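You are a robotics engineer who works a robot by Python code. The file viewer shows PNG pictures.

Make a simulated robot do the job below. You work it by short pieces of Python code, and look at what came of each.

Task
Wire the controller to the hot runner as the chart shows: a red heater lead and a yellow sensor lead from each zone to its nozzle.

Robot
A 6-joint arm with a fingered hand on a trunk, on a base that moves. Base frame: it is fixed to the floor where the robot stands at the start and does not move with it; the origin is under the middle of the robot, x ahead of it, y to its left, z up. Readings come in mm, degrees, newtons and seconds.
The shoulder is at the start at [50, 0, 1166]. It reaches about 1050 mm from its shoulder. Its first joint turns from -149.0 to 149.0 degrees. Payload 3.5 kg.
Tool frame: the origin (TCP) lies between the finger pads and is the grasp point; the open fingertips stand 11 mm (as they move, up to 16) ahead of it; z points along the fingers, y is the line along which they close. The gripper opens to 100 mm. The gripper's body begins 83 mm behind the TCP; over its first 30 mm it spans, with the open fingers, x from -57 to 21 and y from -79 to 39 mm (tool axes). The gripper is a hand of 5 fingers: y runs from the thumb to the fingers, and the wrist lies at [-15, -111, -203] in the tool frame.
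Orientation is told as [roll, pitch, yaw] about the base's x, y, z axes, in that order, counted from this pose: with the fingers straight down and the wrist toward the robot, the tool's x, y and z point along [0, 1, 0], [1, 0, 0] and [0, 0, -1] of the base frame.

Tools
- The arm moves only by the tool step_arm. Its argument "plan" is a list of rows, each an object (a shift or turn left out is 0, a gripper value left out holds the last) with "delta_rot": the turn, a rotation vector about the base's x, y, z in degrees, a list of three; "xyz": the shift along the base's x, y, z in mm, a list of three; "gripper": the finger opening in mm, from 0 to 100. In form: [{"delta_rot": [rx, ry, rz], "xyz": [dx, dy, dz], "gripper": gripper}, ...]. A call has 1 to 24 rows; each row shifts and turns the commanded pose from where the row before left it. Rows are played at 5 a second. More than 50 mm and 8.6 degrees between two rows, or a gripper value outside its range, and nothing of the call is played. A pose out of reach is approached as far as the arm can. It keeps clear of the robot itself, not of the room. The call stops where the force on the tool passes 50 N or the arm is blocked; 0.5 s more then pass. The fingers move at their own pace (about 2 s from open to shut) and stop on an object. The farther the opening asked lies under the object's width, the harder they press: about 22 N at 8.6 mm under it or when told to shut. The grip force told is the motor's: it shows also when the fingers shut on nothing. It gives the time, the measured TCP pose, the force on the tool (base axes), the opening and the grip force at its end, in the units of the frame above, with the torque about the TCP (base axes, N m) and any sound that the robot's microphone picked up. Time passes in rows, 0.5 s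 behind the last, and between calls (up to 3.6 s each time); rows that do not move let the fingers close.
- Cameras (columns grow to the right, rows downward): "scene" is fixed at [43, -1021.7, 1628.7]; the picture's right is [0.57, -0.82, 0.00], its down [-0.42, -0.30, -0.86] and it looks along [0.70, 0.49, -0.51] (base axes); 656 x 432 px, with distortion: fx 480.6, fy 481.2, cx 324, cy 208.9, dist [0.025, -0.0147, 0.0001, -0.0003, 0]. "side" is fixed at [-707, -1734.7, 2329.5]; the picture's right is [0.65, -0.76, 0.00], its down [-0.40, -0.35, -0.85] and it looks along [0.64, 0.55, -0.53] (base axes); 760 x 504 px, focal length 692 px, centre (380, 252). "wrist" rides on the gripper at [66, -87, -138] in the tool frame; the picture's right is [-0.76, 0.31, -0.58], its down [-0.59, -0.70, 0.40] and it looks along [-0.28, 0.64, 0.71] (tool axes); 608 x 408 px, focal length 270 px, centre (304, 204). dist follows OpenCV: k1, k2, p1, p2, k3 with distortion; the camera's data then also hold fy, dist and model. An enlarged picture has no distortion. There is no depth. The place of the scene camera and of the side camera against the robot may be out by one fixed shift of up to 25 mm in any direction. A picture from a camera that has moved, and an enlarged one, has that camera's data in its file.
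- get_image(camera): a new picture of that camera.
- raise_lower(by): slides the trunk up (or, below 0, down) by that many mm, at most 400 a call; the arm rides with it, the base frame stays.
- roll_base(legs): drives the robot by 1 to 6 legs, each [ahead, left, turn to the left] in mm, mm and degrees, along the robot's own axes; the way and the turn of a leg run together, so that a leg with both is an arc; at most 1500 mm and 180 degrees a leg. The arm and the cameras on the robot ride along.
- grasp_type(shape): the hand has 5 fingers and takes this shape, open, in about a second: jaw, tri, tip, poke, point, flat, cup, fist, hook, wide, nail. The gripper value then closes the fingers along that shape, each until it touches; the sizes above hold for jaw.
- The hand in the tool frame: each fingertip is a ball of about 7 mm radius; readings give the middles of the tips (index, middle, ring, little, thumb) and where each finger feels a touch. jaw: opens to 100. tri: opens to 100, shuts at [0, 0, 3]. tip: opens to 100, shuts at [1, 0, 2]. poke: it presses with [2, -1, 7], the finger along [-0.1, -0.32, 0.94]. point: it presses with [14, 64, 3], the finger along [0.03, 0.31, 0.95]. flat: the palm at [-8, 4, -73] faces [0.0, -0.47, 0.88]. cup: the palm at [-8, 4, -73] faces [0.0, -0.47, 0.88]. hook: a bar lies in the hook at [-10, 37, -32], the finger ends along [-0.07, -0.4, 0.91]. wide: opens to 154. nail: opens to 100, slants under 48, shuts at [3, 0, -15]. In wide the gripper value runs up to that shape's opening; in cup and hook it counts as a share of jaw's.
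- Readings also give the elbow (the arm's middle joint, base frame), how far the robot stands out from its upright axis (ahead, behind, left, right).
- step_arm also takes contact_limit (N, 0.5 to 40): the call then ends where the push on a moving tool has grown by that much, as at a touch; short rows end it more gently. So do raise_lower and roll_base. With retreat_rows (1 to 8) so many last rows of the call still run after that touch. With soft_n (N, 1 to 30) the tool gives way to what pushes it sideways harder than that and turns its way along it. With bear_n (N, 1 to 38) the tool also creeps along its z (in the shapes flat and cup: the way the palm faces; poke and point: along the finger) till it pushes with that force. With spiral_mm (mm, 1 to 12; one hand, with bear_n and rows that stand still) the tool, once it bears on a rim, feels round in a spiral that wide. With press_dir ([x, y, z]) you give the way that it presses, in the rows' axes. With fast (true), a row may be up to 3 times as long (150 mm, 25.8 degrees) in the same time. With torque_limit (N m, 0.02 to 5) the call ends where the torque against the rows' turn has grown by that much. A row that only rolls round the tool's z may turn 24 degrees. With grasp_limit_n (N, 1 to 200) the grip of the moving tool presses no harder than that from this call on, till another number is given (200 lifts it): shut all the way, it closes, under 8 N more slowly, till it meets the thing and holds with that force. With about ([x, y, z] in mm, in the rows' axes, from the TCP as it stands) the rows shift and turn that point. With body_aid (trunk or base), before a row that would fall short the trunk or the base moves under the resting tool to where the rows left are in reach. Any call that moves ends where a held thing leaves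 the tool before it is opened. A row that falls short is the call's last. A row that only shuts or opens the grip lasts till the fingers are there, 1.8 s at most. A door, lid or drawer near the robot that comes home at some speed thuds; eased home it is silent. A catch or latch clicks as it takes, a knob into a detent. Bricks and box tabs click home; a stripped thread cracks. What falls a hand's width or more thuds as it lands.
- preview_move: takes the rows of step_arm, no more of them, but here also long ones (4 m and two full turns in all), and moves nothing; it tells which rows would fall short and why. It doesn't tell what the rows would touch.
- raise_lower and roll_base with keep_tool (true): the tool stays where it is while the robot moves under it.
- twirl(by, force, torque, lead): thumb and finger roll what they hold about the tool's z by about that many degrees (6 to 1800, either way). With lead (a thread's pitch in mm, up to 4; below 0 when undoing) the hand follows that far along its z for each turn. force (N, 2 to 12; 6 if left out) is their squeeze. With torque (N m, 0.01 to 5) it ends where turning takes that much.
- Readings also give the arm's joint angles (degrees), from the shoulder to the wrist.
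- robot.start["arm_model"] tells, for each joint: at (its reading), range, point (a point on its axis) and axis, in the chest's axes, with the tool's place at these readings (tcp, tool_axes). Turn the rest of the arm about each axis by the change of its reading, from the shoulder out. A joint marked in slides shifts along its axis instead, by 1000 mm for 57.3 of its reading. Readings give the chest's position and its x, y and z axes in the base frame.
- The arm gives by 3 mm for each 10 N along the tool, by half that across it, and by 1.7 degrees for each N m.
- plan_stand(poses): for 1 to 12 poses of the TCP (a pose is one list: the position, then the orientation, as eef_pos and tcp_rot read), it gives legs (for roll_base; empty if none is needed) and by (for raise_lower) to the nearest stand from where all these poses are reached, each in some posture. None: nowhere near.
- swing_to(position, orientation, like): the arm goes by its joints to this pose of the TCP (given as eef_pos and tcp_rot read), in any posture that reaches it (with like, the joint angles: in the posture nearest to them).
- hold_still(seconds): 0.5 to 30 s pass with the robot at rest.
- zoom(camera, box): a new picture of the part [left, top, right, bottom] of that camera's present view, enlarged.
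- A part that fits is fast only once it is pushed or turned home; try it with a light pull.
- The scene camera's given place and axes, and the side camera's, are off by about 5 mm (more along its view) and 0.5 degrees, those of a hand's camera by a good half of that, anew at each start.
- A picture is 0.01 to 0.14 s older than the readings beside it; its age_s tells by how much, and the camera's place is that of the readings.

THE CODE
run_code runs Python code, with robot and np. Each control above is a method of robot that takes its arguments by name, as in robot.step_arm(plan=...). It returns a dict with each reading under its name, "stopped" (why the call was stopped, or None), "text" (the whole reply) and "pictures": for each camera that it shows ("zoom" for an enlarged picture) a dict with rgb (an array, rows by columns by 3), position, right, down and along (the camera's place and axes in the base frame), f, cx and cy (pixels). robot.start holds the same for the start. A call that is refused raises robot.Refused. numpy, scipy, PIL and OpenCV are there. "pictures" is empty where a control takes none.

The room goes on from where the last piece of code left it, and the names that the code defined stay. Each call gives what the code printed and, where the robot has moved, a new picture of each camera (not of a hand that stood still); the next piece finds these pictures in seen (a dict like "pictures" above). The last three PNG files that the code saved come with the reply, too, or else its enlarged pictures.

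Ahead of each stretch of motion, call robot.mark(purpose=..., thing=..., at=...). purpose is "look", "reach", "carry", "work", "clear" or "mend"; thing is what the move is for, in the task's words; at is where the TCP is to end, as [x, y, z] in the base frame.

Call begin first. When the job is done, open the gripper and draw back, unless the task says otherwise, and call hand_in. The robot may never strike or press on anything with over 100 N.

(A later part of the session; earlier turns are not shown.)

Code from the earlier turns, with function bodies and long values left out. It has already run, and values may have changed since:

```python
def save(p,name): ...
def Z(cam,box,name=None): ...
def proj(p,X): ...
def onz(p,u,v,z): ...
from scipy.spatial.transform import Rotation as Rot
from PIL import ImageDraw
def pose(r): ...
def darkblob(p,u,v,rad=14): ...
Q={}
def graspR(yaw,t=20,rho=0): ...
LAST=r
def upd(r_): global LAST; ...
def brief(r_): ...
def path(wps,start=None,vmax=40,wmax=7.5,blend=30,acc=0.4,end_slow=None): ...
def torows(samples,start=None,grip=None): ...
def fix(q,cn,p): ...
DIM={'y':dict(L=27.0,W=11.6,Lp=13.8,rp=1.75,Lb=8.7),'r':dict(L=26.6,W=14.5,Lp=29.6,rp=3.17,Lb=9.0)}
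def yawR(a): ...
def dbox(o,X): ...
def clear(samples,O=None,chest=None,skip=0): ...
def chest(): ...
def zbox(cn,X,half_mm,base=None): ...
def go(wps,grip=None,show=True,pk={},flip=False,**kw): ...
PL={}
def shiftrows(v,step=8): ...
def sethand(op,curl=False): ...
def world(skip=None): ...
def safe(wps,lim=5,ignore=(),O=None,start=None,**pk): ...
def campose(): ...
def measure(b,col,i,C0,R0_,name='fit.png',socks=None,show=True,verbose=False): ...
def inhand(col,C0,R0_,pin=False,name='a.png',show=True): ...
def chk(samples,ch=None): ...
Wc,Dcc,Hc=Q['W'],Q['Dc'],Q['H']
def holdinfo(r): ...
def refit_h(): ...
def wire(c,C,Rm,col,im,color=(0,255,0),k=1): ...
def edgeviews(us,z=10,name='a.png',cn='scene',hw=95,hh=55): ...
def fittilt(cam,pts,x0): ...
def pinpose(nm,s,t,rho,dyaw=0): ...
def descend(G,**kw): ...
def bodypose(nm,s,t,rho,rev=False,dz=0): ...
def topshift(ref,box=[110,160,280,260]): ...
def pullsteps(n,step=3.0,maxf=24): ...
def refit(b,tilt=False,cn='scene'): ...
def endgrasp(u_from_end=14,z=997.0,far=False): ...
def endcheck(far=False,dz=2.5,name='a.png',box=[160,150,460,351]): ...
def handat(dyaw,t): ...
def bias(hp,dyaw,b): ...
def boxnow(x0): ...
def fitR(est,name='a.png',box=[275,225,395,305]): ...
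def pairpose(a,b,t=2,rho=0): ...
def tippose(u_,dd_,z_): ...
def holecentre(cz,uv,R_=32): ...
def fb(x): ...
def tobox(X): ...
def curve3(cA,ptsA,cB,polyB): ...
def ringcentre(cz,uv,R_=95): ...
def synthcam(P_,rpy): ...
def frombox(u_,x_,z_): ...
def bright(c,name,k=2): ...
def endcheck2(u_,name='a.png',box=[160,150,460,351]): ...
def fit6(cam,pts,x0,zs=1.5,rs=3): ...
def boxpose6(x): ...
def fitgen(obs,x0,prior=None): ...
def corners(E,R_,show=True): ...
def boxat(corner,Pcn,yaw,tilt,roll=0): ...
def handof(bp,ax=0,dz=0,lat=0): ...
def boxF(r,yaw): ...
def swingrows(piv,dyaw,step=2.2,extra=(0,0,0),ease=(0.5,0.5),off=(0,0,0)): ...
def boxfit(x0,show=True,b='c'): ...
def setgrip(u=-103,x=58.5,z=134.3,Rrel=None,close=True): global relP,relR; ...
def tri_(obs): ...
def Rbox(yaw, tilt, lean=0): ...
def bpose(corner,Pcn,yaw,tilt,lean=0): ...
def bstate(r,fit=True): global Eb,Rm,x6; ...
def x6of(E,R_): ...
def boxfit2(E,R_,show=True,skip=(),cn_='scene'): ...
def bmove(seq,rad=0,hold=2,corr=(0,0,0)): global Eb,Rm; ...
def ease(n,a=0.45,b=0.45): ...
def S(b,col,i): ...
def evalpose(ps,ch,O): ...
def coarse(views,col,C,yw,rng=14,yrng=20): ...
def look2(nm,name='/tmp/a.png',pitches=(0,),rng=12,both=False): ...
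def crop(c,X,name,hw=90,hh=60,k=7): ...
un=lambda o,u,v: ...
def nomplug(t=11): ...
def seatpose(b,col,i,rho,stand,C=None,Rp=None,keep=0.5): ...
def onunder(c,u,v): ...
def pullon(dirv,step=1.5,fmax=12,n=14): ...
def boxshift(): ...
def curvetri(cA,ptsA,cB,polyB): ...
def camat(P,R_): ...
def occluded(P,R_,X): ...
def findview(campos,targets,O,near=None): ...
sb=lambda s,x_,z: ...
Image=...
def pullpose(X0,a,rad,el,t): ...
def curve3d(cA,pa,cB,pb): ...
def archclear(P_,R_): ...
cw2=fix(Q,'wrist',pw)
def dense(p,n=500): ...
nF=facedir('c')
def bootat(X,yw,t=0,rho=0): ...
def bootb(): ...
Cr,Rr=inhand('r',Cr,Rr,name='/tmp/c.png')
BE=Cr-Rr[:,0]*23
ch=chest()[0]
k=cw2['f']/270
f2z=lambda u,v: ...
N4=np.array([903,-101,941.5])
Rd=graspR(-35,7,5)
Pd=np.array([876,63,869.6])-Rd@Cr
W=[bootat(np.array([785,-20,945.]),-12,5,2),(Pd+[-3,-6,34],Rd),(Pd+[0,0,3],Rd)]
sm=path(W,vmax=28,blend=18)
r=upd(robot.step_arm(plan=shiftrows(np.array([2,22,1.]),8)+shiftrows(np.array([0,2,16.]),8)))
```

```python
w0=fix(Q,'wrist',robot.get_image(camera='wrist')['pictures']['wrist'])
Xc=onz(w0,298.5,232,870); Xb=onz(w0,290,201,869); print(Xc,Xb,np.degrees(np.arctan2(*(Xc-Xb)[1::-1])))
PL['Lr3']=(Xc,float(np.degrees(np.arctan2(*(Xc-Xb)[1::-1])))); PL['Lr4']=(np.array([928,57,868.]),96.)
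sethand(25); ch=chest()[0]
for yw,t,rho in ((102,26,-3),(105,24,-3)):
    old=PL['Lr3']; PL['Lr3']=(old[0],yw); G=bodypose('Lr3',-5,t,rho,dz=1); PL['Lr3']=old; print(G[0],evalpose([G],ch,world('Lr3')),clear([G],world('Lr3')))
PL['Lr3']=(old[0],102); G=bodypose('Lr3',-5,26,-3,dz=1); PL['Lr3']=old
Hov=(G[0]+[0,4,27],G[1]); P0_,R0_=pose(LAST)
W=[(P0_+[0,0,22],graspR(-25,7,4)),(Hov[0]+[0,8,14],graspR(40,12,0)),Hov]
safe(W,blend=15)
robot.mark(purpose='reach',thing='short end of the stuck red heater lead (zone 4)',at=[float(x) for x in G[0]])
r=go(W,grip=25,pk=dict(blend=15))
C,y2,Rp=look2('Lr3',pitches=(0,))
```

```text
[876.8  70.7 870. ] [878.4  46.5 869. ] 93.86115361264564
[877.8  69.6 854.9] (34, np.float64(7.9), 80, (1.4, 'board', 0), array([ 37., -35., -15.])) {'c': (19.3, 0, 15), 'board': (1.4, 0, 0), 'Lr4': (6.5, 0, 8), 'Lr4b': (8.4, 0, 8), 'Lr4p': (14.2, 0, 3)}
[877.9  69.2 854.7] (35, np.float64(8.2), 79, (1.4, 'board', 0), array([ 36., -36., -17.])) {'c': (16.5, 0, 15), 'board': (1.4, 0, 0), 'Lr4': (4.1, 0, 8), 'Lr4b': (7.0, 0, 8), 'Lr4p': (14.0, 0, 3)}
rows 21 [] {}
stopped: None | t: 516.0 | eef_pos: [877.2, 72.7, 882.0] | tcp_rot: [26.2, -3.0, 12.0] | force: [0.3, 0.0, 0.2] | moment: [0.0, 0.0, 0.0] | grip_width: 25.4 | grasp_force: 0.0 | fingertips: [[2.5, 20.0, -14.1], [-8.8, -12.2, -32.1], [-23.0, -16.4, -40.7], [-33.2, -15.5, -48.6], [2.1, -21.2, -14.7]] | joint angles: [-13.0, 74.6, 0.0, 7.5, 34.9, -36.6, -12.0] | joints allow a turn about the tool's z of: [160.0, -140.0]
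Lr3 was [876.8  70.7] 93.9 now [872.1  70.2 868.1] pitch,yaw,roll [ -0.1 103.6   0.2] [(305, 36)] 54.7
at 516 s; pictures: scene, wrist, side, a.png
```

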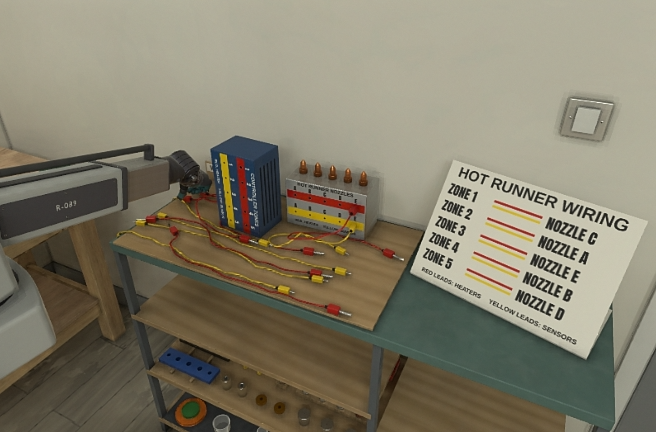

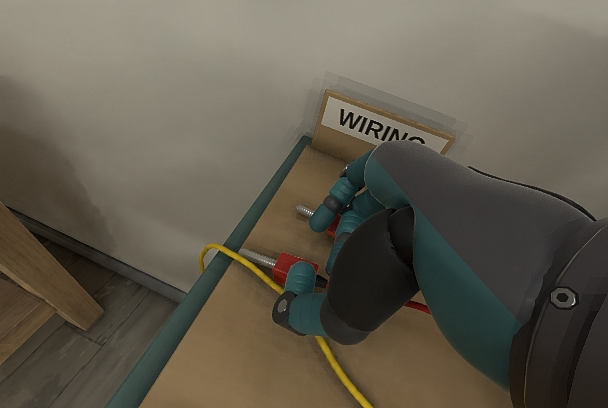

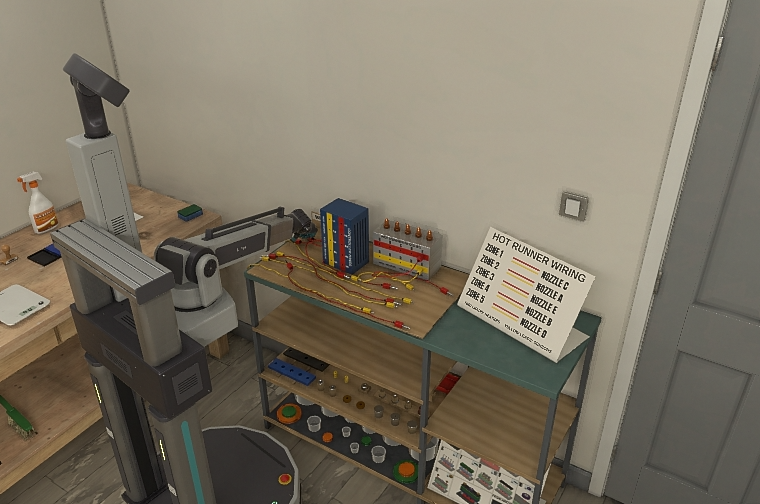

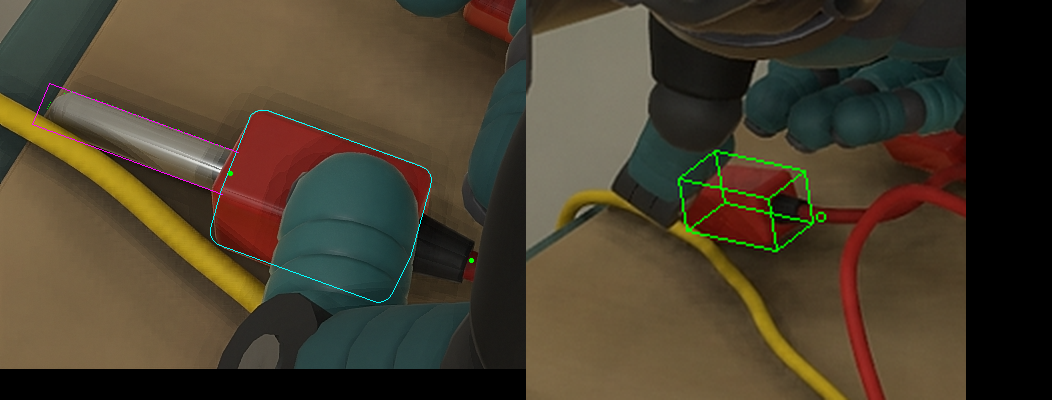

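```python
PL['Lr3']=(C,103.); sethand(23); G=bodypose('Lr3',-5,29,0,dz=2); print(G[0],clear([G],world('Lr3')))
Pc,Rc,_,_=campose(); Gs=(G[0]+G[1][:,1]*1.5,G[1])
sm=path([(Gs[0]+[0,0,12],G[1]),Gs],start=(Pc,Rc),vmax=8,blend=4); r=upd(robot.step_arm(plan=torows(sm,start=(Pc,Rc),grip=22),contact_limit=5)); brief(r)
Pc,Rc,_,_=campose(); print(Rc.T@(Pc-G[0]))
p=Z('wrist',[210,190,390,320],'/tmp/a.png'); p=Z('scene',[160,170,240,225],'/tmp/b.png')
```

```text
[872.2  69.6 856.1] {'c': (8.0, 0, 15), 'board': (0.5, 0, 10), 'Lr4': (9.4, 0, 8), 'Lr4b': (11.4, 0, 8), 'Lr4p': (17.3, 0, 3)}
stopped: None | t: 517.8 | eef_pos: [872.8, 68.5, 856.3] | tcp_rot: [29.0, 0.0, 12.5] | force: [-1.0, -1.7, 2.7] | moment: [-0.04, 0.07, 0.02] | grip_width: 21.5 | grasp_force: 0.1 | fingertips: [[2.6, 18.1, -13.8], [-8.8, -12.2, -32.1], [-24.4, -16.9, -40.7], [-33.5, -15.9, -48.9], [2.5, -18.7, -14.7]] | joint angles: [-11.9, 72.4, 0.0, 8.3, 39.1, -38.7, -14.4] | joints allow a turn about the tool's z of: [150.0, -120.0]
[-0.8  2.4  0.4]
at 519 s; pictures: scene, wrist, side, a.png, b.png
```

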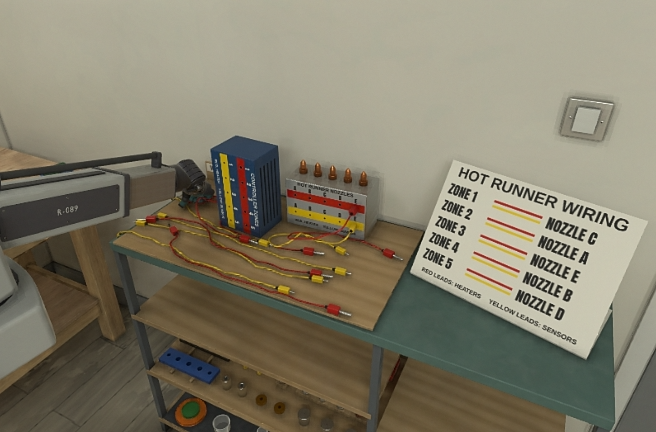

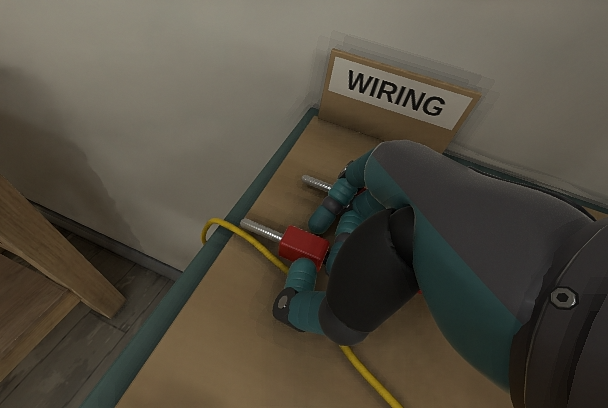

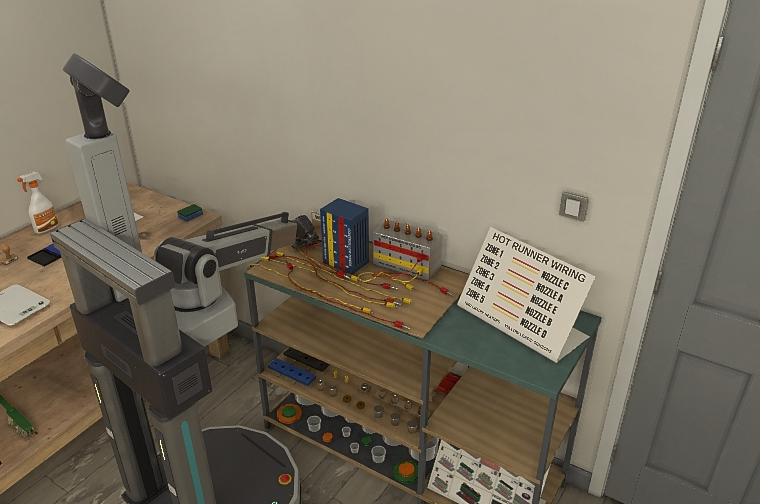

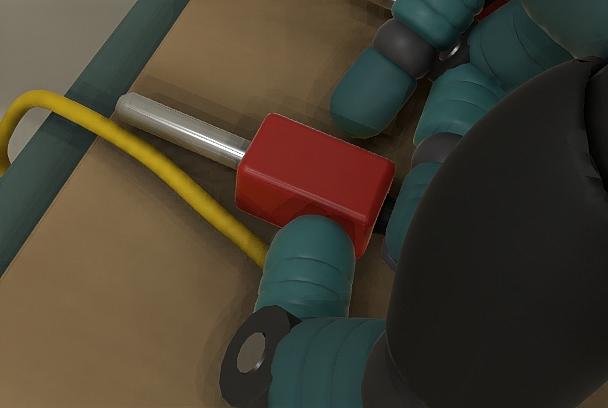

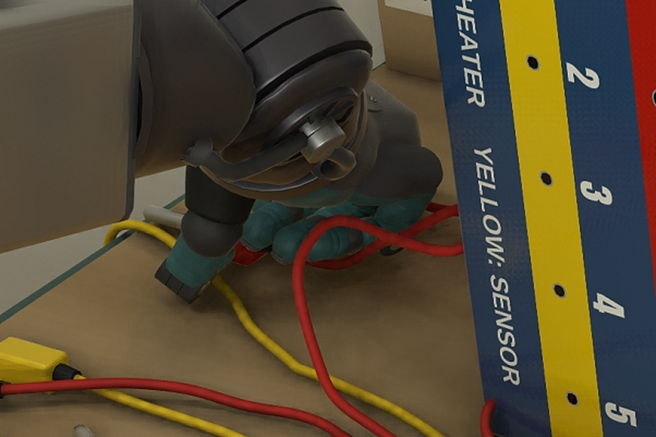

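```python
r=upd(robot.step_arm(plan=[{'gripper':0}],grasp_limit_n=22)); brief(r)
robot.mark(purpose='carry',thing='short end of the stuck red heater lead to zone 4',at=[800,-195,925])
r=upd(robot.step_arm(plan=[{'xyz':[0,-1,7]},{'xyz':[0,-1,12]},{'xyz':[0,0,12]}])); brief(r)
PL.pop('Lr3',None)
ty=lambda t:Rot.from_euler('y',-t,degrees=True).as_matrix()
CH3,RH3=inhand('r',np.array([7.,-2,-11]),ty(29),pin=True,name='/tmp/a.png'); print(RH3[:,0])
```

```text
stopped: None | t: 522.5 | eef_pos: [872.5, 68.4, 855.8] | tcp_rot: [28.9, -0.1, 12.6] | force: [-0.8, -1.2, 2.2] | mean force: [-0.79, -0.41, 1.88] | moment: [-0.01, 0.02, 0.01] | grip_width: 9.1 | grasp_force: 22.0 | fingertips: [[4.3, 10.5, -15.9], [-7.6, -15.0, -37.6], [-22.9, -17.4, -45.9], [-31.5, -16.9, -54.8], [2.6, -15.1, -14.3]] | touch: [[4.1, 5.1, -14.5], None, None, None, [2.1, -10.0, -14.6]] | joint angles: [-11.9, 72.4, 0.0, 8.3, 39.0, -38.7, -14.4] | joints allow a turn about the tool's z of: [150.0, -120.0]
stopped: None | t: 523.7 | eef_pos: [873.5, 68.1, 885.4] | tcp_rot: [28.9, -0.1, 12.5] | force: [0.5, 0.0, 0.0] | moment: [-0.01, -0.01, -0.01] | grip_width: 7.8 | grasp_force: 21.9 | fingertips: [[3.7, 9.9, -14.9], [-8.6, -15.9, -49.2], [-22.6, -19.3, -53.5], [-31.2, -18.0, -62.3], [1.9, -13.9, -14.4]] | touch: [[4.2, 6.9, -15.2], None, None, None, [1.7, -8.8, -14.2]] | joint angles: [-11.8, 75.0, 0.0, 7.7, 37.2, -40.8, -12.1] | joints allow a turn about the tool's z of: [160.0, -130.0]
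in hand [  3.5  -1.3 -11. ] [30.7  3.3 -7. ] [(493, 28)] 31.1
[0.9 0.  0.5]
at 524 s; pictures: scene, wrist, side, a.png
```

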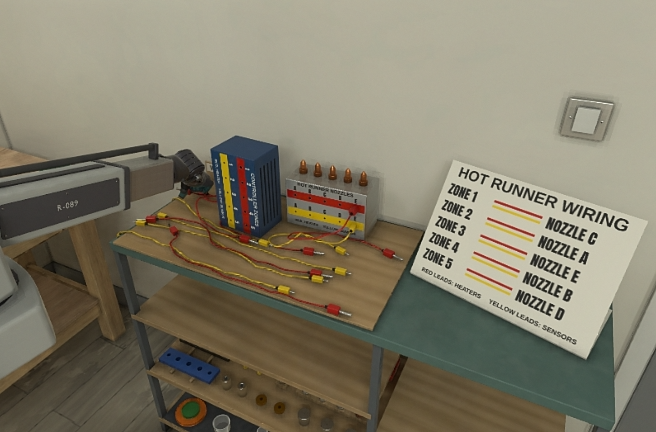

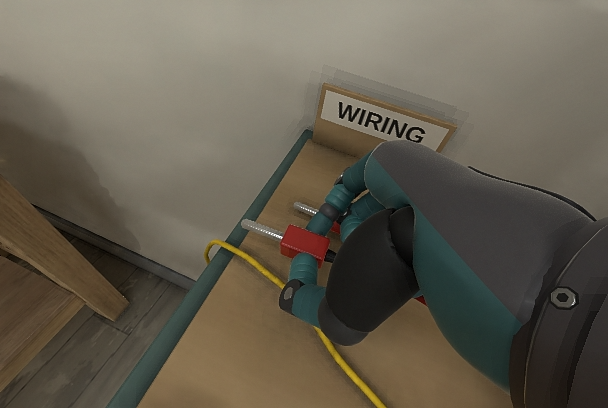

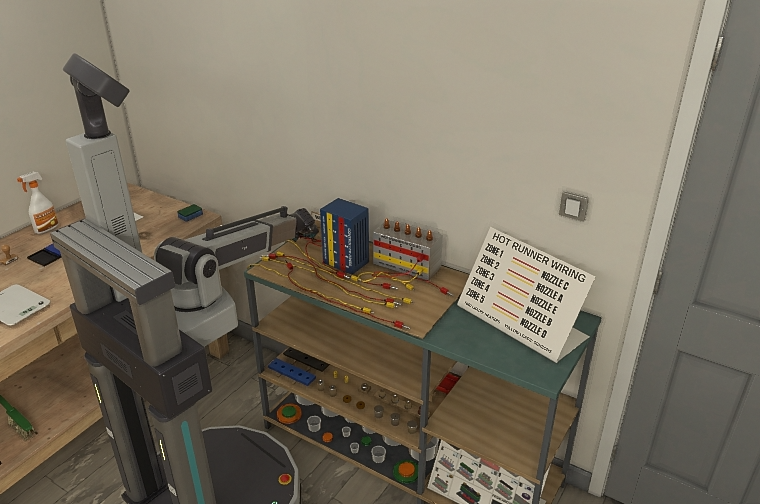

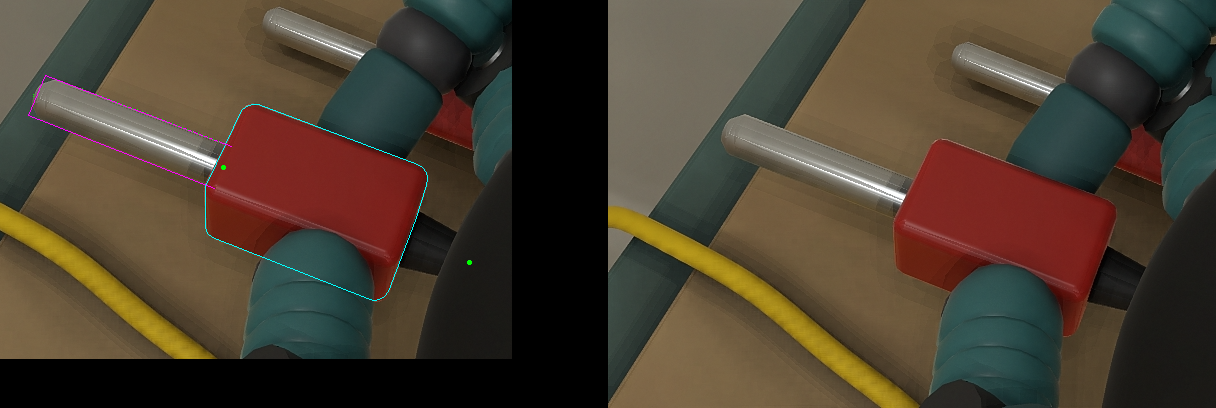

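```python
BE=CH3-RH3[:,0]*23; TP=CH3+RH3[:,0]*43.5; ax3=RH3[:,0]; sethand(14,True)
YF=np.degrees(np.arctan2(nF[1],nF[0]))
def Rpin(ax,yw,rho,pitch=0):
    t=np.degrees(np.arcsin(ax[2])); R_=graspR(yw,t,rho); v=R_@ax; d=yawR(yw)[:,0]*np.cos(np.radians(pitch))+[0,0,np.sin(np.radians(pitch))]
    a=np.cross(v,d); return Rot.from_rotvec(a/np.linalg.norm(a)*np.arcsin(np.linalg.norm(a))).as_matrix()@R_
def bp(s,x,z,yw,rho=0):
    R_=Rpin(ax3,yw,rho); return (sb(s,x,z)-R_@BE,R_)
def need3(X):
    b=tobox(X); s,x,z=Wc/2-b[0],b[1],b[2]
    if z<-2: return np.linalg.norm([s-81,x-70.5,z+2])
    return np.hypot(72.5+np.hypot(x+2,z+2.2),s-81)
Rpre=Rpin(ax3,YF-24,15); Ppre=S('c','r',3)-nF*9-Rpre@TP
W=[bp(85,40,-150,80),bp(132,-35,-100,38),bp(138,-80,-35,6,5),bp(125,-80,18,-8,10),(Ppre+sb(6,-4,-12)-sb(0,0,0),Rpre),(Ppre,Rpre)]
sm=path(W,vmax=26,blend=14); O=world()
for P_,R_ in sm: print(round(need3(P_+R_@BE)),round(float(dbox(O['c'],(P_+R_@TP)[None])[0])),{k:v for k,v in clear([(P_,R_)],O).items() if v[0]<25},end=' | ')
print(chk(sm))
for al,dp in ((24,1.5),(15,3),(8,6),(0,12),(0,30)):
    R_=Rpin(ax3,YF-al,15); P_=S('c','r',3)+nF*dp-R_@TP; print(al,dp,round(need3(P_+R_@BE),1),evalpose([(P_,R_)],chest()[0],O))
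```

```text
151 214 {'c': (16.1, 0, 15)} | 150 215 {} | 150 214 {} | 148 208 {} | 144 196 {} | 143 182 {} | 143 169 {} | 146 155 {} | 151 140 {} | 152 120 {} | 153 97 {} | 156 75 {} | 160 53 {} | 162 30 {} | 159 14 {} | 158 15 {} | 159 14 {} | 163 13 {} | 169 12 {} | 173 9 {} | [(11, 3, np.float64(-0.1)), (12, 3, np.float64(-0.2)), (13, 3, np.float64(-0.1))]
24 1.5 166.8 (32, np.float64(2.2), 46, (19.8, 'c', 16), array([-36., -69., 140.]))
15 3 175.9 (40, np.float64(1.3), 53, (28.5, 'c', 16), array([-34., -62., 130.]))
8 6 181.7 (40, np.float64(0.8), 58, (32.2, 'c', 0), array([-32., -57., 122.]))
0 12 187.1 (40, np.float64(0.6), 63, (26.1, 'c', 3), array([-27., -52., 111.]))
0 30 180.1 (40, np.float64(1.6), 62, (8.1, 'c', 3), array([-27., -53., 111.]))
at 524 s; pictures: none, as the robot has not moved
```

```python
W=[bp(85,40,-150,80),bp(132,-30,-102,34,-3),bp(138,-77,-38,2,-3),bp(125,-78,18,-10,6),(Ppre+sb(6,-4,-12)-sb(0,0,0),Rpre),(Ppre,Rpre)]
sm=path(W,vmax=26,blend=14); print(max(need3(P_+R_@BE) for P_,R_ in sm),min(float(dbox(O['c'],(P_+R_@TP)[None])[0]) for P_,R_ in sm))
safe(W[:-1],vmax=26,blend=14)
r=go(W[:-1],pk=dict(vmax=26,blend=14))
p=Z('wrist',[120,130,400,320],'/tmp/a.png'); p=Z('scene',[160,150,280,235],'/tmp/b.png')
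```

```text
173.48174398753576 8.999993951851671
rows 20 [] {}
stopped: None | t: 532.3 | eef_pos: [789.6, -184.2, 930.7] | tcp_rot: [31.7, 15.0, -105.5] | force: [2.1, 1.7, 0.1] | moment: [0.03, 0.04, -0.02] | grip_width: 7.6 | grasp_force: 22.1 | fingertips: [[3.7, 9.9, -14.9], [-8.6, -15.9, -49.2], [-22.6, -19.3, -53.5], [-31.2, -18.0, -62.3], [2.5, -14.5, -14.2]] | touch: [[4.6, 7.2, -14.8], None, None, None, [3.0, -9.5, -13.3]] | joint angles: [-11.1, 79.0, 0.0, 1.4, -35.8, -69.7, 141.0] | joints allow a turn about the tool's z of: [60.0, -10.0]
at 532 s; pictures: scene, wrist, side, a.png, b.png
```

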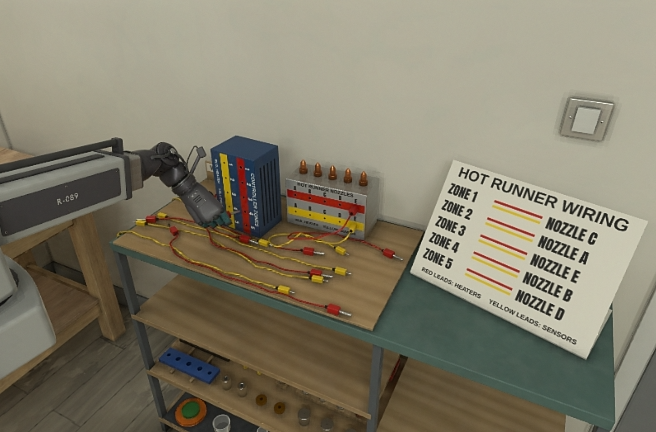

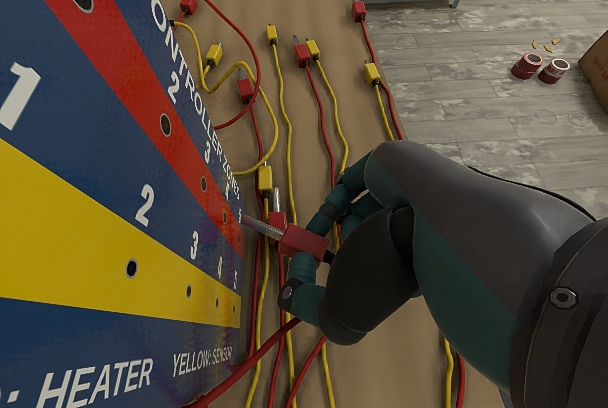

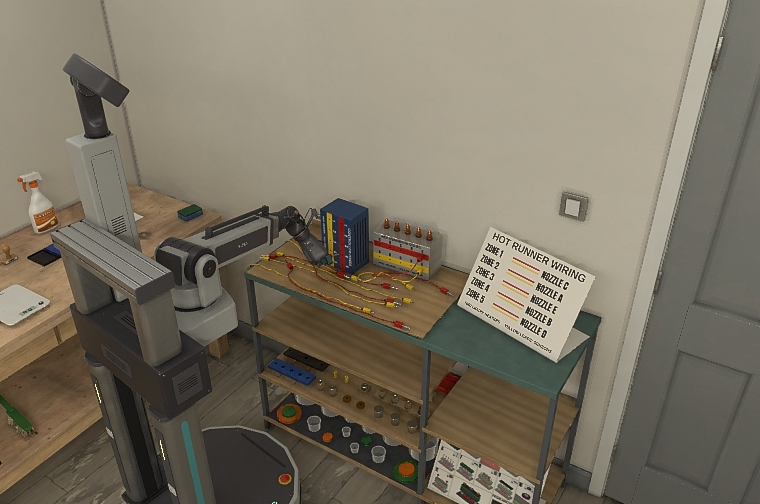

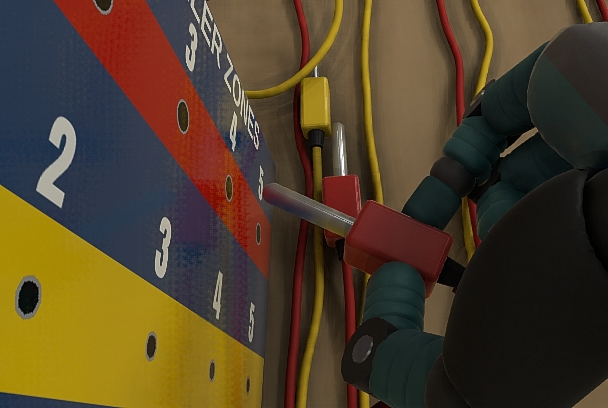

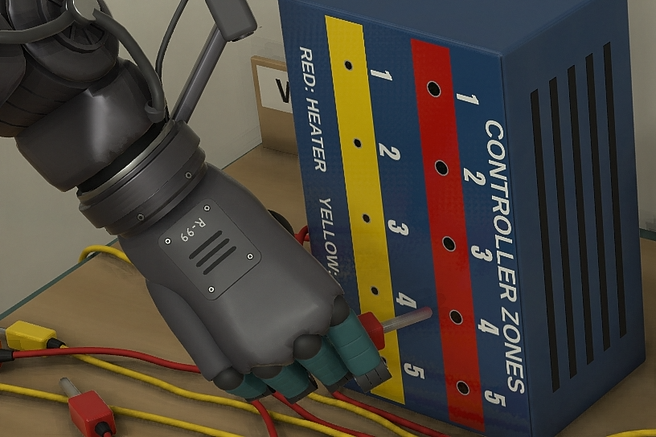

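```python
m=measure('c','r',3,CH3,RH3,name='/tmp/a.png',socks=[('r',1),('r',2),('r',3),('r',4),('y',1),('y',2),('y',3)])
print(m['obs'].keys(), tobox(m['sock'])-tobox(S('c','r',3)))
p=Z('wrist',[170,230,400,408],'/tmp/b.png'); ps=zbox('scene',S('c','r',3)-nF*20,25); save(ps,'/tmp/c.png')
```

```text
shift [1.07, 2.98, -0.83, -0.27, 0.12, 0.04] {('y', 1): (1.66, [0.2, -0.2]), ('y', 2): (0.93, [-0.3, 0.0]), ('y', 3): (0.67, [-0.1, 0.7]), ('r', 1): (0.91, [0.1, 0.2]), ('r', 2): (0.99, [0.0, -0.7]), ('r', 3): (0.59, [-0.2, -0.0]), ('r', 4): (0.61, [0.2, -0.0])}
plug [  4.3  -1.5 -11. ] [28.   5.5 -7.4] [(436, 30)] cost 19.7 | tip [42.5  2.2  9.4] | tip-socket along,right,up [-13.71, -5.36, 9.69] axis right,up deg [25.6  2.1]
dict_keys([('y', 1), ('y', 2), ('y', 3), ('r', 1), ('r', 2), ('r', 3), ('r', 4)]) [ 0.6  1.  -2.1]
at 532 s; pictures: a.png, b.png, c.png
```

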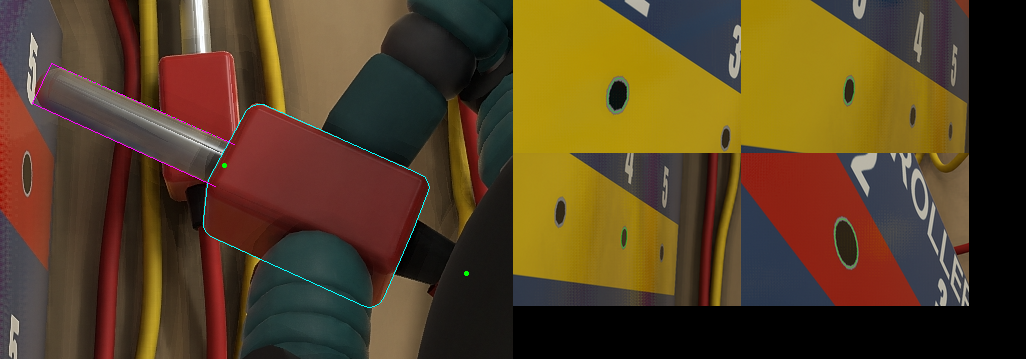

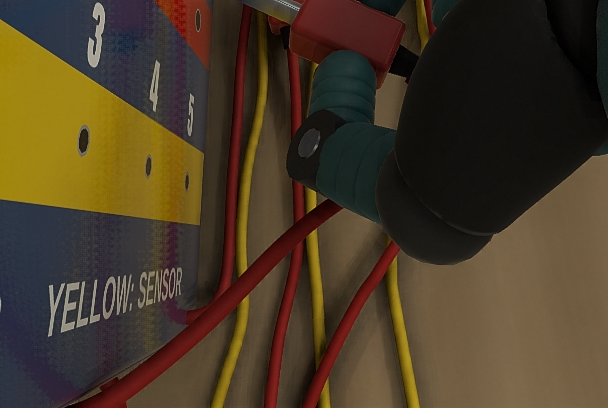

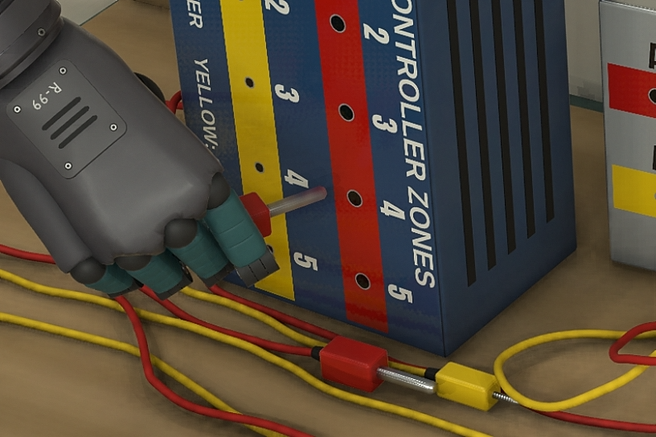

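```python
def tipcheck(m,name='/tmp/c.png',half=14):
    cs=fix(Q,'scene',zbox('scene',m['sock'],half)); u,v=proj(cs,m['sock']); ub,vb,_=darkblob(cs,u,v,rad=26); off=np.array([ub-u,vb-v]); 
    Cw=m['P']+m['R']@m['C']; Rw=m['R']@m['Rm']; tip=m['P']+m['R']@m['tip']; d=DIM[m['col']]; k=3
    uv=lambda X:(proj(cs,X)+off)
    c0=uv(tip); x0,y0=int(c0[0])-110,int(c0[1])-70
    im=Image.fromarray(np.asarray(cs['rgb'])).crop((x0,y0,x0+220,y0+140)).resize((220*k,140*k),Image.LANCZOS); dr=ImageDraw.Draw(im); T=lambda X:tuple((uv(X)-[x0,y0])*k)
    rr=3.4 if m['col']=='r' else 2.0; side=np.cross(Rw[:,0],tip-cs['position']); side/=np.linalg.norm(side)
    for sg in (-1,1): dr.line([T(tip+sg*rr*side),T(tip-Rw[:,0]*d['Lp']+sg*rr*side)],fill=(0,255,0))
    dr.line([T(tip+rr*side),T(tip-rr*side)],fill=(0,255,0)); s_=T(m['sock']); dr.ellipse([s_[0]-2,s_[1]-2,s_[0]+2,s_[1]+2],fill=(0,255,255))
    w=tip-fix(Q,'wrist',m['w0'])['position']; w/=np.linalg.norm(w); dr.line([T(tip),T(tip+w*5)],fill=(255,0,255)); print('5 mm along wrist ray =',(w*5).round(1),'px',(np.array(T(tip+w*5))-T(tip)).round(1),'off',off.round(1))
    im.save(name); return cs
cs=tipcheck(m); print(DIM)
```

```text
5 mm along wrist ray = [ 1.2 -1.9 -4.5] px [17.2 25.9] off [2.3 0.8]
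{'y': {'L': 28, 'W': 13, 'Lp': 13.9, 'rp': 1.75, 'Lb': 8.7, 'RR': 2.2}, 'r': {'L': 27.87, 'W': 15.92, 'Lp': 29.5, 'rp': 3.17, 'Lb': 9.0, 'RR': 2.1}}
at 532 s; pictures: c.png
```

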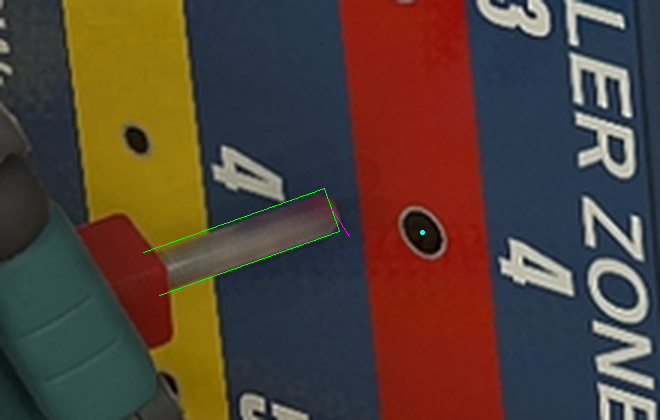

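```python
UR=yawR(Q['ca'])[:,0]; EZ=np.array([0,0,1.])
def movetip(m,along,right,up,dal=0,dpitch=0,step=4,**kw):
    tip0=m['P']+m['R']@m['tip']; tip1=m['sock']+nF*along+UR*right+EZ*up
    dR=Rot.from_rotvec(EZ*np.radians(-dal))*Rot.from_rotvec(UR*np.radians(dpitch)); n=int(max(1,np.ceil(np.linalg.norm(tip1-tip0)/step),np.ceil(np.degrees(dR.magnitude())/2.5)))
    sm=[]
    for k in range(1,n+1):
        Rk=Rot.from_rotvec(dR.as_rotvec()*k/n).as_matrix()@m['R']; sm.append((tip0+(tip1-tip0)*k/n-Rk@m['tip'],Rk))
    r=upd(robot.step_arm(plan=torows(sm,start=(m['P'],m['R'])),**kw)); F=np.array(r['force']); print('F along,right,up',np.round([F@nF,F@UR,F[2]],1),'M',r['moment'],r.get('heard'),r['stopped']); return r
SK=[('r',1),('r',2),('r',3),('r',4),('y',1),('y',2),('y',3)]
robot.mark(purpose='work',thing='red heater plug into zone 4',at=[float(x) for x in S('c','r',3)-nF*10])
r=movetip(m,-3,0.5,0,dal=-1.5,dpitch=-2)
m=measure('c','r',3,m['C'],m['Rm'],name='/tmp/a.png',socks=SK); cs=tipcheck(m)
```

```text
F along,right,up [ 0.6 -1.4  1.1] M [0.01, -0.01, -0.03] None None
shift [2.39, 3.3, 0.07, -0.25, -0.02, 0.04] {('y', 1): (1.73, [0.2, -0.5]), ('y', 2): (0.71, [-0.4, 1.0]), ('y', 3): (0.4, [0.1, -0.4]), ('r', 1): (0.65, [-0.1, 0.1]), ('r', 2): (0.88, [0.2, -0.5]), ('r', 3): (0.5, [-0.1, 0.3]), ('r', 4): (0.47, [0.2, 0.2])}
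plug [  4.3  -1.6 -11.1] [28.1  5.  -7.7] [(383, 24)] cost 19.6 | tip [42.5  1.8  9.4] | tip-socket along,right,up [-2.96, -0.88, -0.76] axis right,up deg [23.9  0.2]
5 mm along wrist ray = [ 1.1 -1.8 -4.5] px [16.1 25.9] off [0.2 4.9]
at 534 s; pictures: scene, wrist, side, a.png, c.png
```

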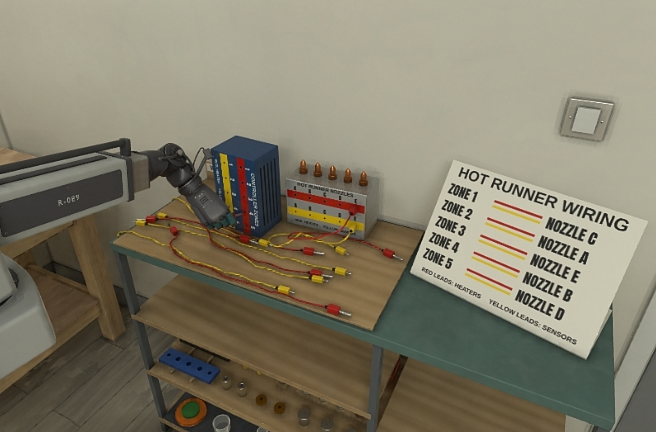

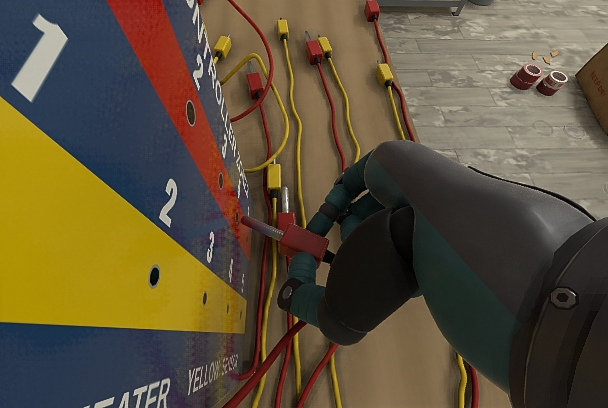

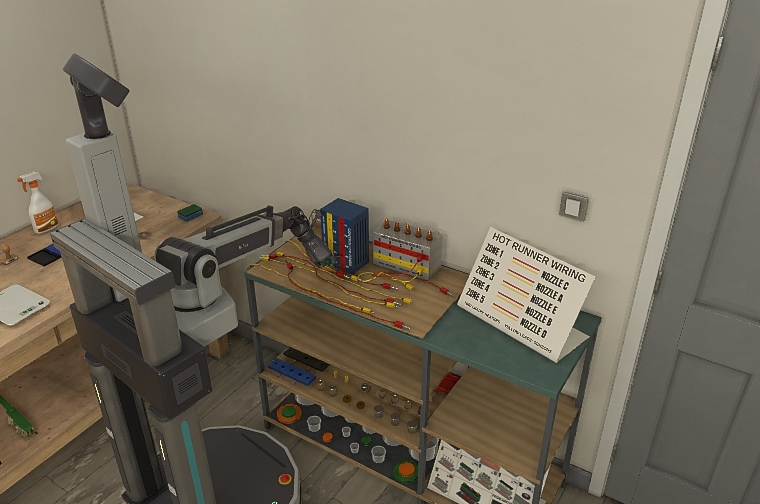

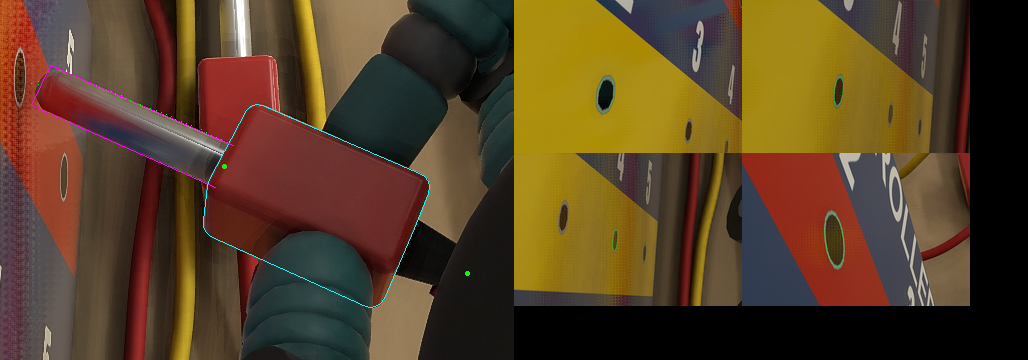

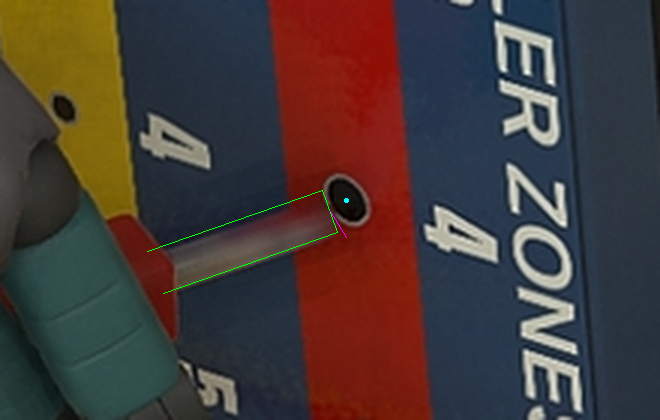

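```python
def state(show=True):
    global m
    m=measure('c','r',3,m['C'],m['Rm'],name='/tmp/a.png',socks=SK); B=m['P']+m['R']@(m['C']-m['Rm'][:,0]*23); print('need',round(need3(B-(m['sock']-S('c','r',3))),1),'tips',LAST['fingertips'][0],LAST['fingertips'][4])
    if show: tipcheck(m)
r=movetip(m,2.6,1.3,0.2,dal=-4,step=2)
state()
```

```text
F along,right,up [ 1.7 -1.2  0.3] M [0.0, 0.03, -0.07] None None
shift [-0.9, 2.85, -0.19, -0.32, 0.02, -0.07] {('y', 1): (1.54, [-0.7, -0.1]), ('y', 2): (0.66, [0.7, -0.3]), ('y', 3): (0.36, [0.5, 0.3]), ('r', 1): (0.67, [0.1, -0.1]), ('r', 2): (0.96, [0.5, 0.7]), ('r', 3): (0.42, [-1.1, -0.7]), ('r', 4): (0.48, [-0.6, 0.4])}
plug [  4.4  -2.  -11.6] [27.6  4.5 -8.1] [(392, 21)] cost 18.8 | tip [42.8  1.1  8.5] | tip-socket along,right,up [2.68, 0.16, 1.36] axis right,up deg [19.6  0.9]
need 170.6 tips [4.7, 10.2, -16.4] [2.5, -14.5, -14.2]
5 mm along wrist ray = [ 1.2 -1.8 -4.5] px [16.5 25.6] off [5.1 0.5]
at 536 s; pictures: scene, wrist, side, a.png, c.png
```

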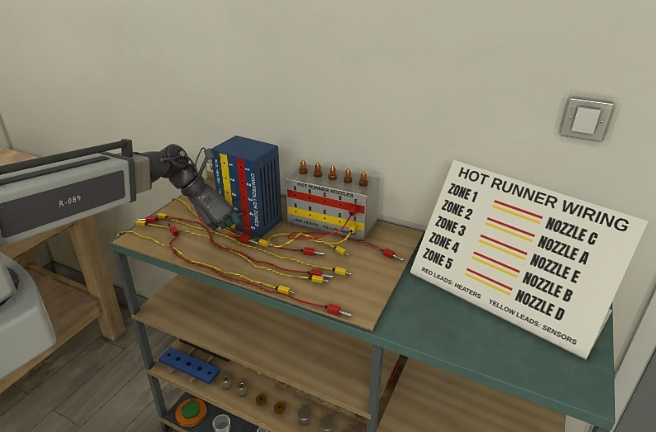

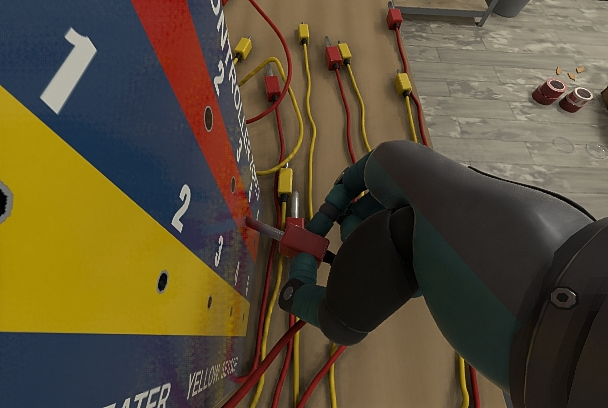

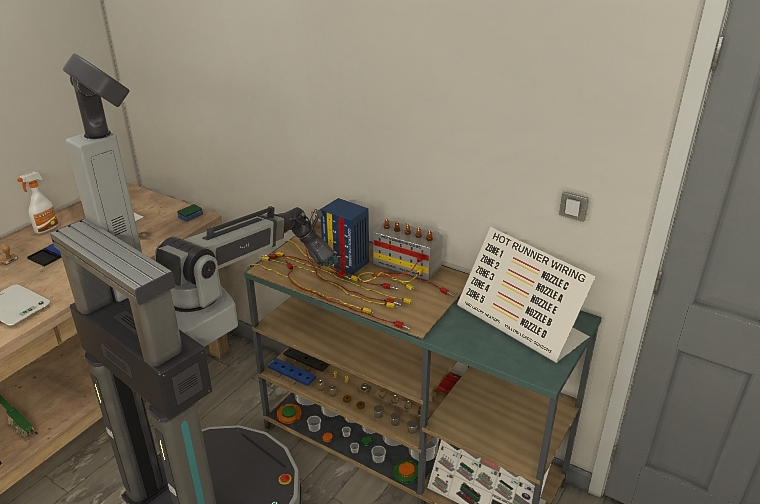

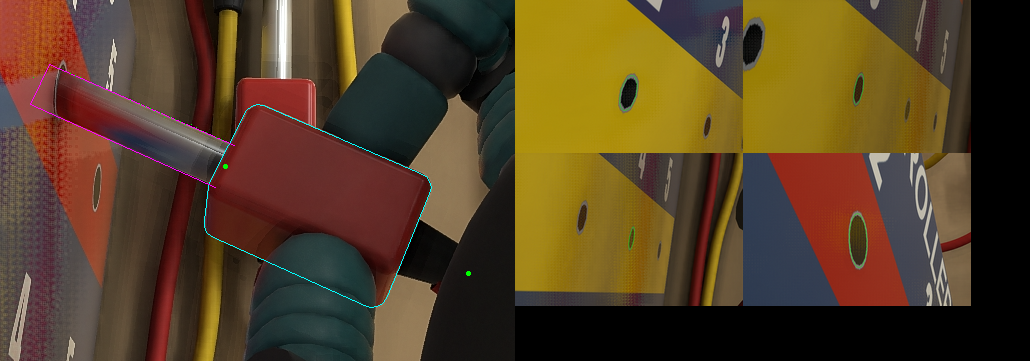

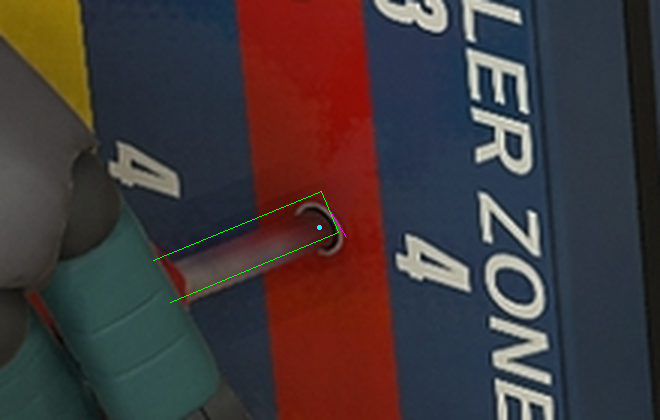

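```python
PV=m['sock'].copy(); CUR=[m['P'].copy(),m['R'].copy()]; AXT=m['Rm'][:,0].copy()
def feed(dal,dd_,lat=0,up=0,**kw):
    P_,R_=CUR; dR=Rot.from_rotvec(EZ*np.radians(dal)).as_matrix(); R2=dR@R_; P2=PV+dR@(P_-PV)+R2@AXT*dd_+UR*lat+EZ*up
    r=upd(robot.step_arm(plan=torows([(P2,R2)],start=(P_,R_)),**kw)); CUR[:]=[P2,R2]; F=np.array(r['force']); print('F along,right,up',np.round([F@nF,F@UR,F[2]],1),'M',r['moment'],r['fingertips'][0],r['fingertips'][4],r.get('heard'),r['stopped']); return r,F
for k in range(3):
    r,F=feed(2.5,1.6)
    if F@nF<-6 or r['stopped']: break
state()
```

```text
F along,right,up [-0.1 -0.7 -0.3] M [0.02, -0.02, -0.09] [4.7, 10.2, -16.4] [2.5, -14.5, -14.2] None None
F along,right,up [-0.4 -2.8  0.5] M [-0.01, 0.02, -0.1] [4.7, 10.2, -16.4] [1.5, -14.2, -14.4] None None
F along,right,up [-5.3 -3.4  0.7] M [0.0, -0.05, -0.08] [4.7, 10.2, -16.4] [2.7, -13.9, -14.0] None None
shift [1.38, 2.36, -0.1, -0.07, 0.02, 0.12] {('y', 1): (1.64, [-0.2, 0.1]), ('y', 2): (0.68, [-0.1, -0.2]), ('y', 3): (0.4, [0.1, -0.2]), ('r', 1): (0.86, [0.3, -0.2]), ('r', 2): (1.22, [-0.5, 1.3]), ('r', 3): (0.41, [3.2, -3.4]), ('r', 4): (0.54, [-1.0, 1.3])}
plug [  8.4  -7.1 -18.7] [ 28.3   4.3 -16.5] [(328, 20)] cost 29.7 | tip [46.6 -4.2  1.8] | tip-socket along,right,up [6.51, -3.04, 11.78] axis right,up deg [12.5  0.4]
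need 173.9 tips [4.7, 10.2, -16.4] [2.7, -13.9, -14.0]
5 mm along wrist ray = [ 1.5 -1.6 -4.5] px [16.9 24.2] off [2.1 3. ]
at 539 s; pictures: scene, wrist, side, a.png, c.png
```

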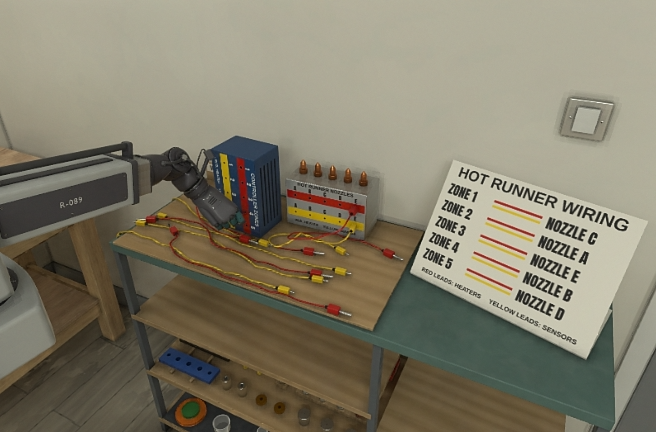

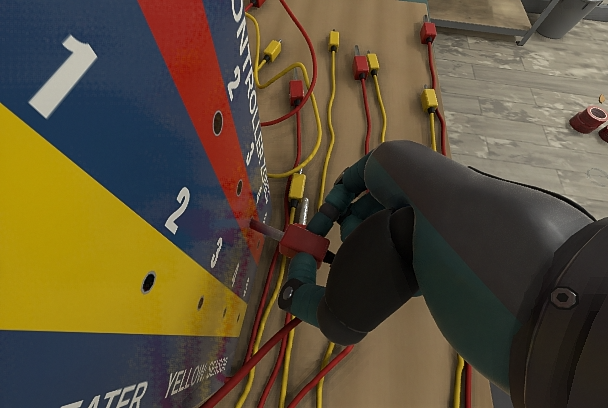

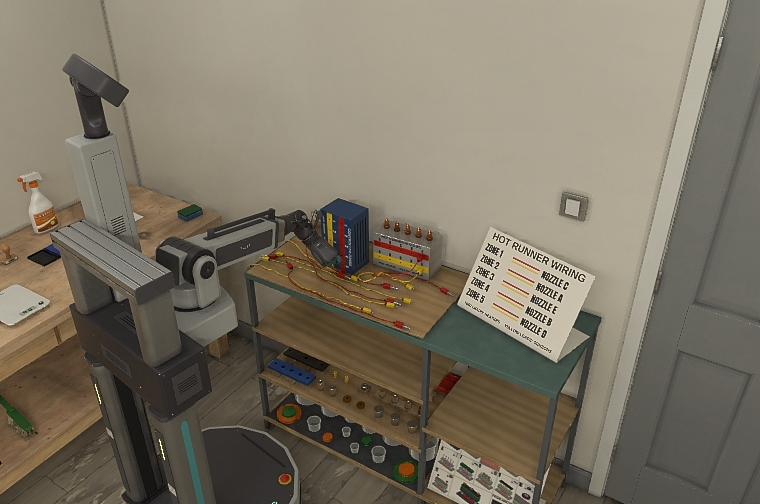

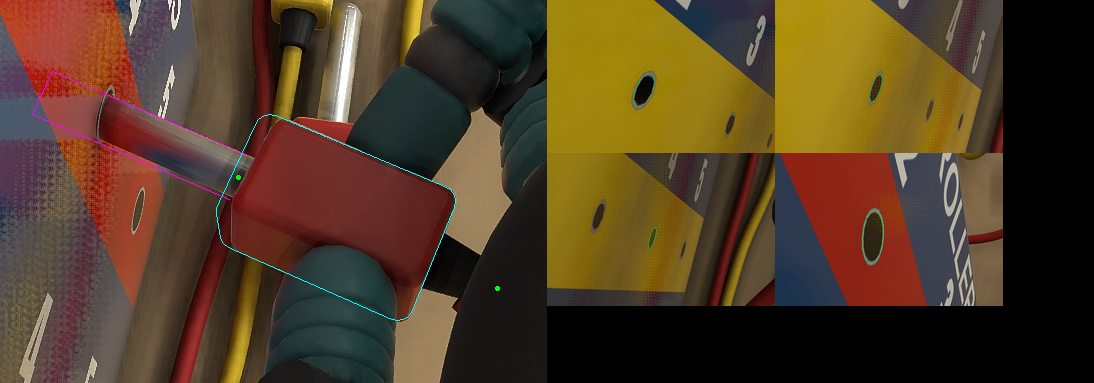

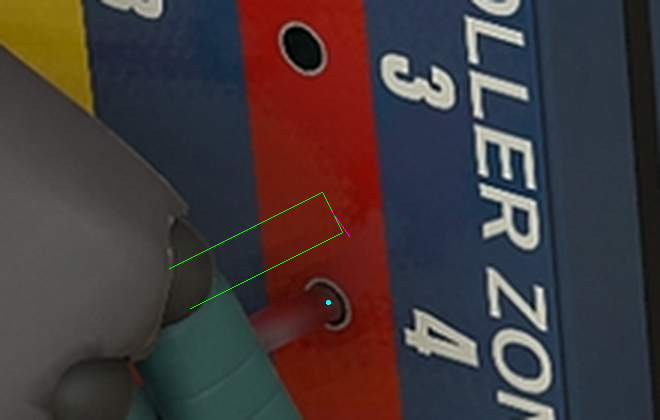

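```python
al=12.3; dep=7.0
for k in range(10):
    da=2.2 if al>1.5 else 0; dd_=0.5 if F@nF<-4 else 1.8
    r,F=feed(da,dd_); al-=da; dep+=dd_; print('   ',round(al,1),round(dep,1))
    if F@nF<-10 or abs(F@UR)>14 or r['stopped'] or al<1.5: break
p=Z('wrist',[220,185,350,275],'/tmp/a.png'); p=zbox('scene',PV-nF*10,25); save(p,'/tmp/b.png')
```

```text
F along,right,up [-5.9 -5.6  1.6] M [-0.05, -0.05, -0.1] [4.7, 10.2, -16.4] [2.7, -13.9, -14.0] None None
    10.1 7.5
F along,right,up [-7.7 -6.9  1.3] M [-0.05, -0.12, -0.14] [4.7, 10.2, -16.4] [2.7, -13.9, -14.0] None None
    7.9 8.0
F along,right,up [-5.1 -7.8  3.4] M [-0.03, -0.05, -0.08] [4.7, 10.2, -16.4] [4.6, -13.9, -13.4] None None
    5.7 8.5
F along,right,up [-3.8 -8.6  1.8] M [-0.06, 0.02, -0.13] [4.7, 10.2, -16.4] [3.9, -14.2, -13.4] None None
    3.5 9.0
F along,right,up [ -8.6 -10.8   2.4] M [-0.09, -0.1, -0.17] [4.0, 8.7, -15.3] [4.2, -15.7, -12.4] None None
    1.3 10.8
at 542 s; pictures: scene, wrist, side, a.png, b.png
```

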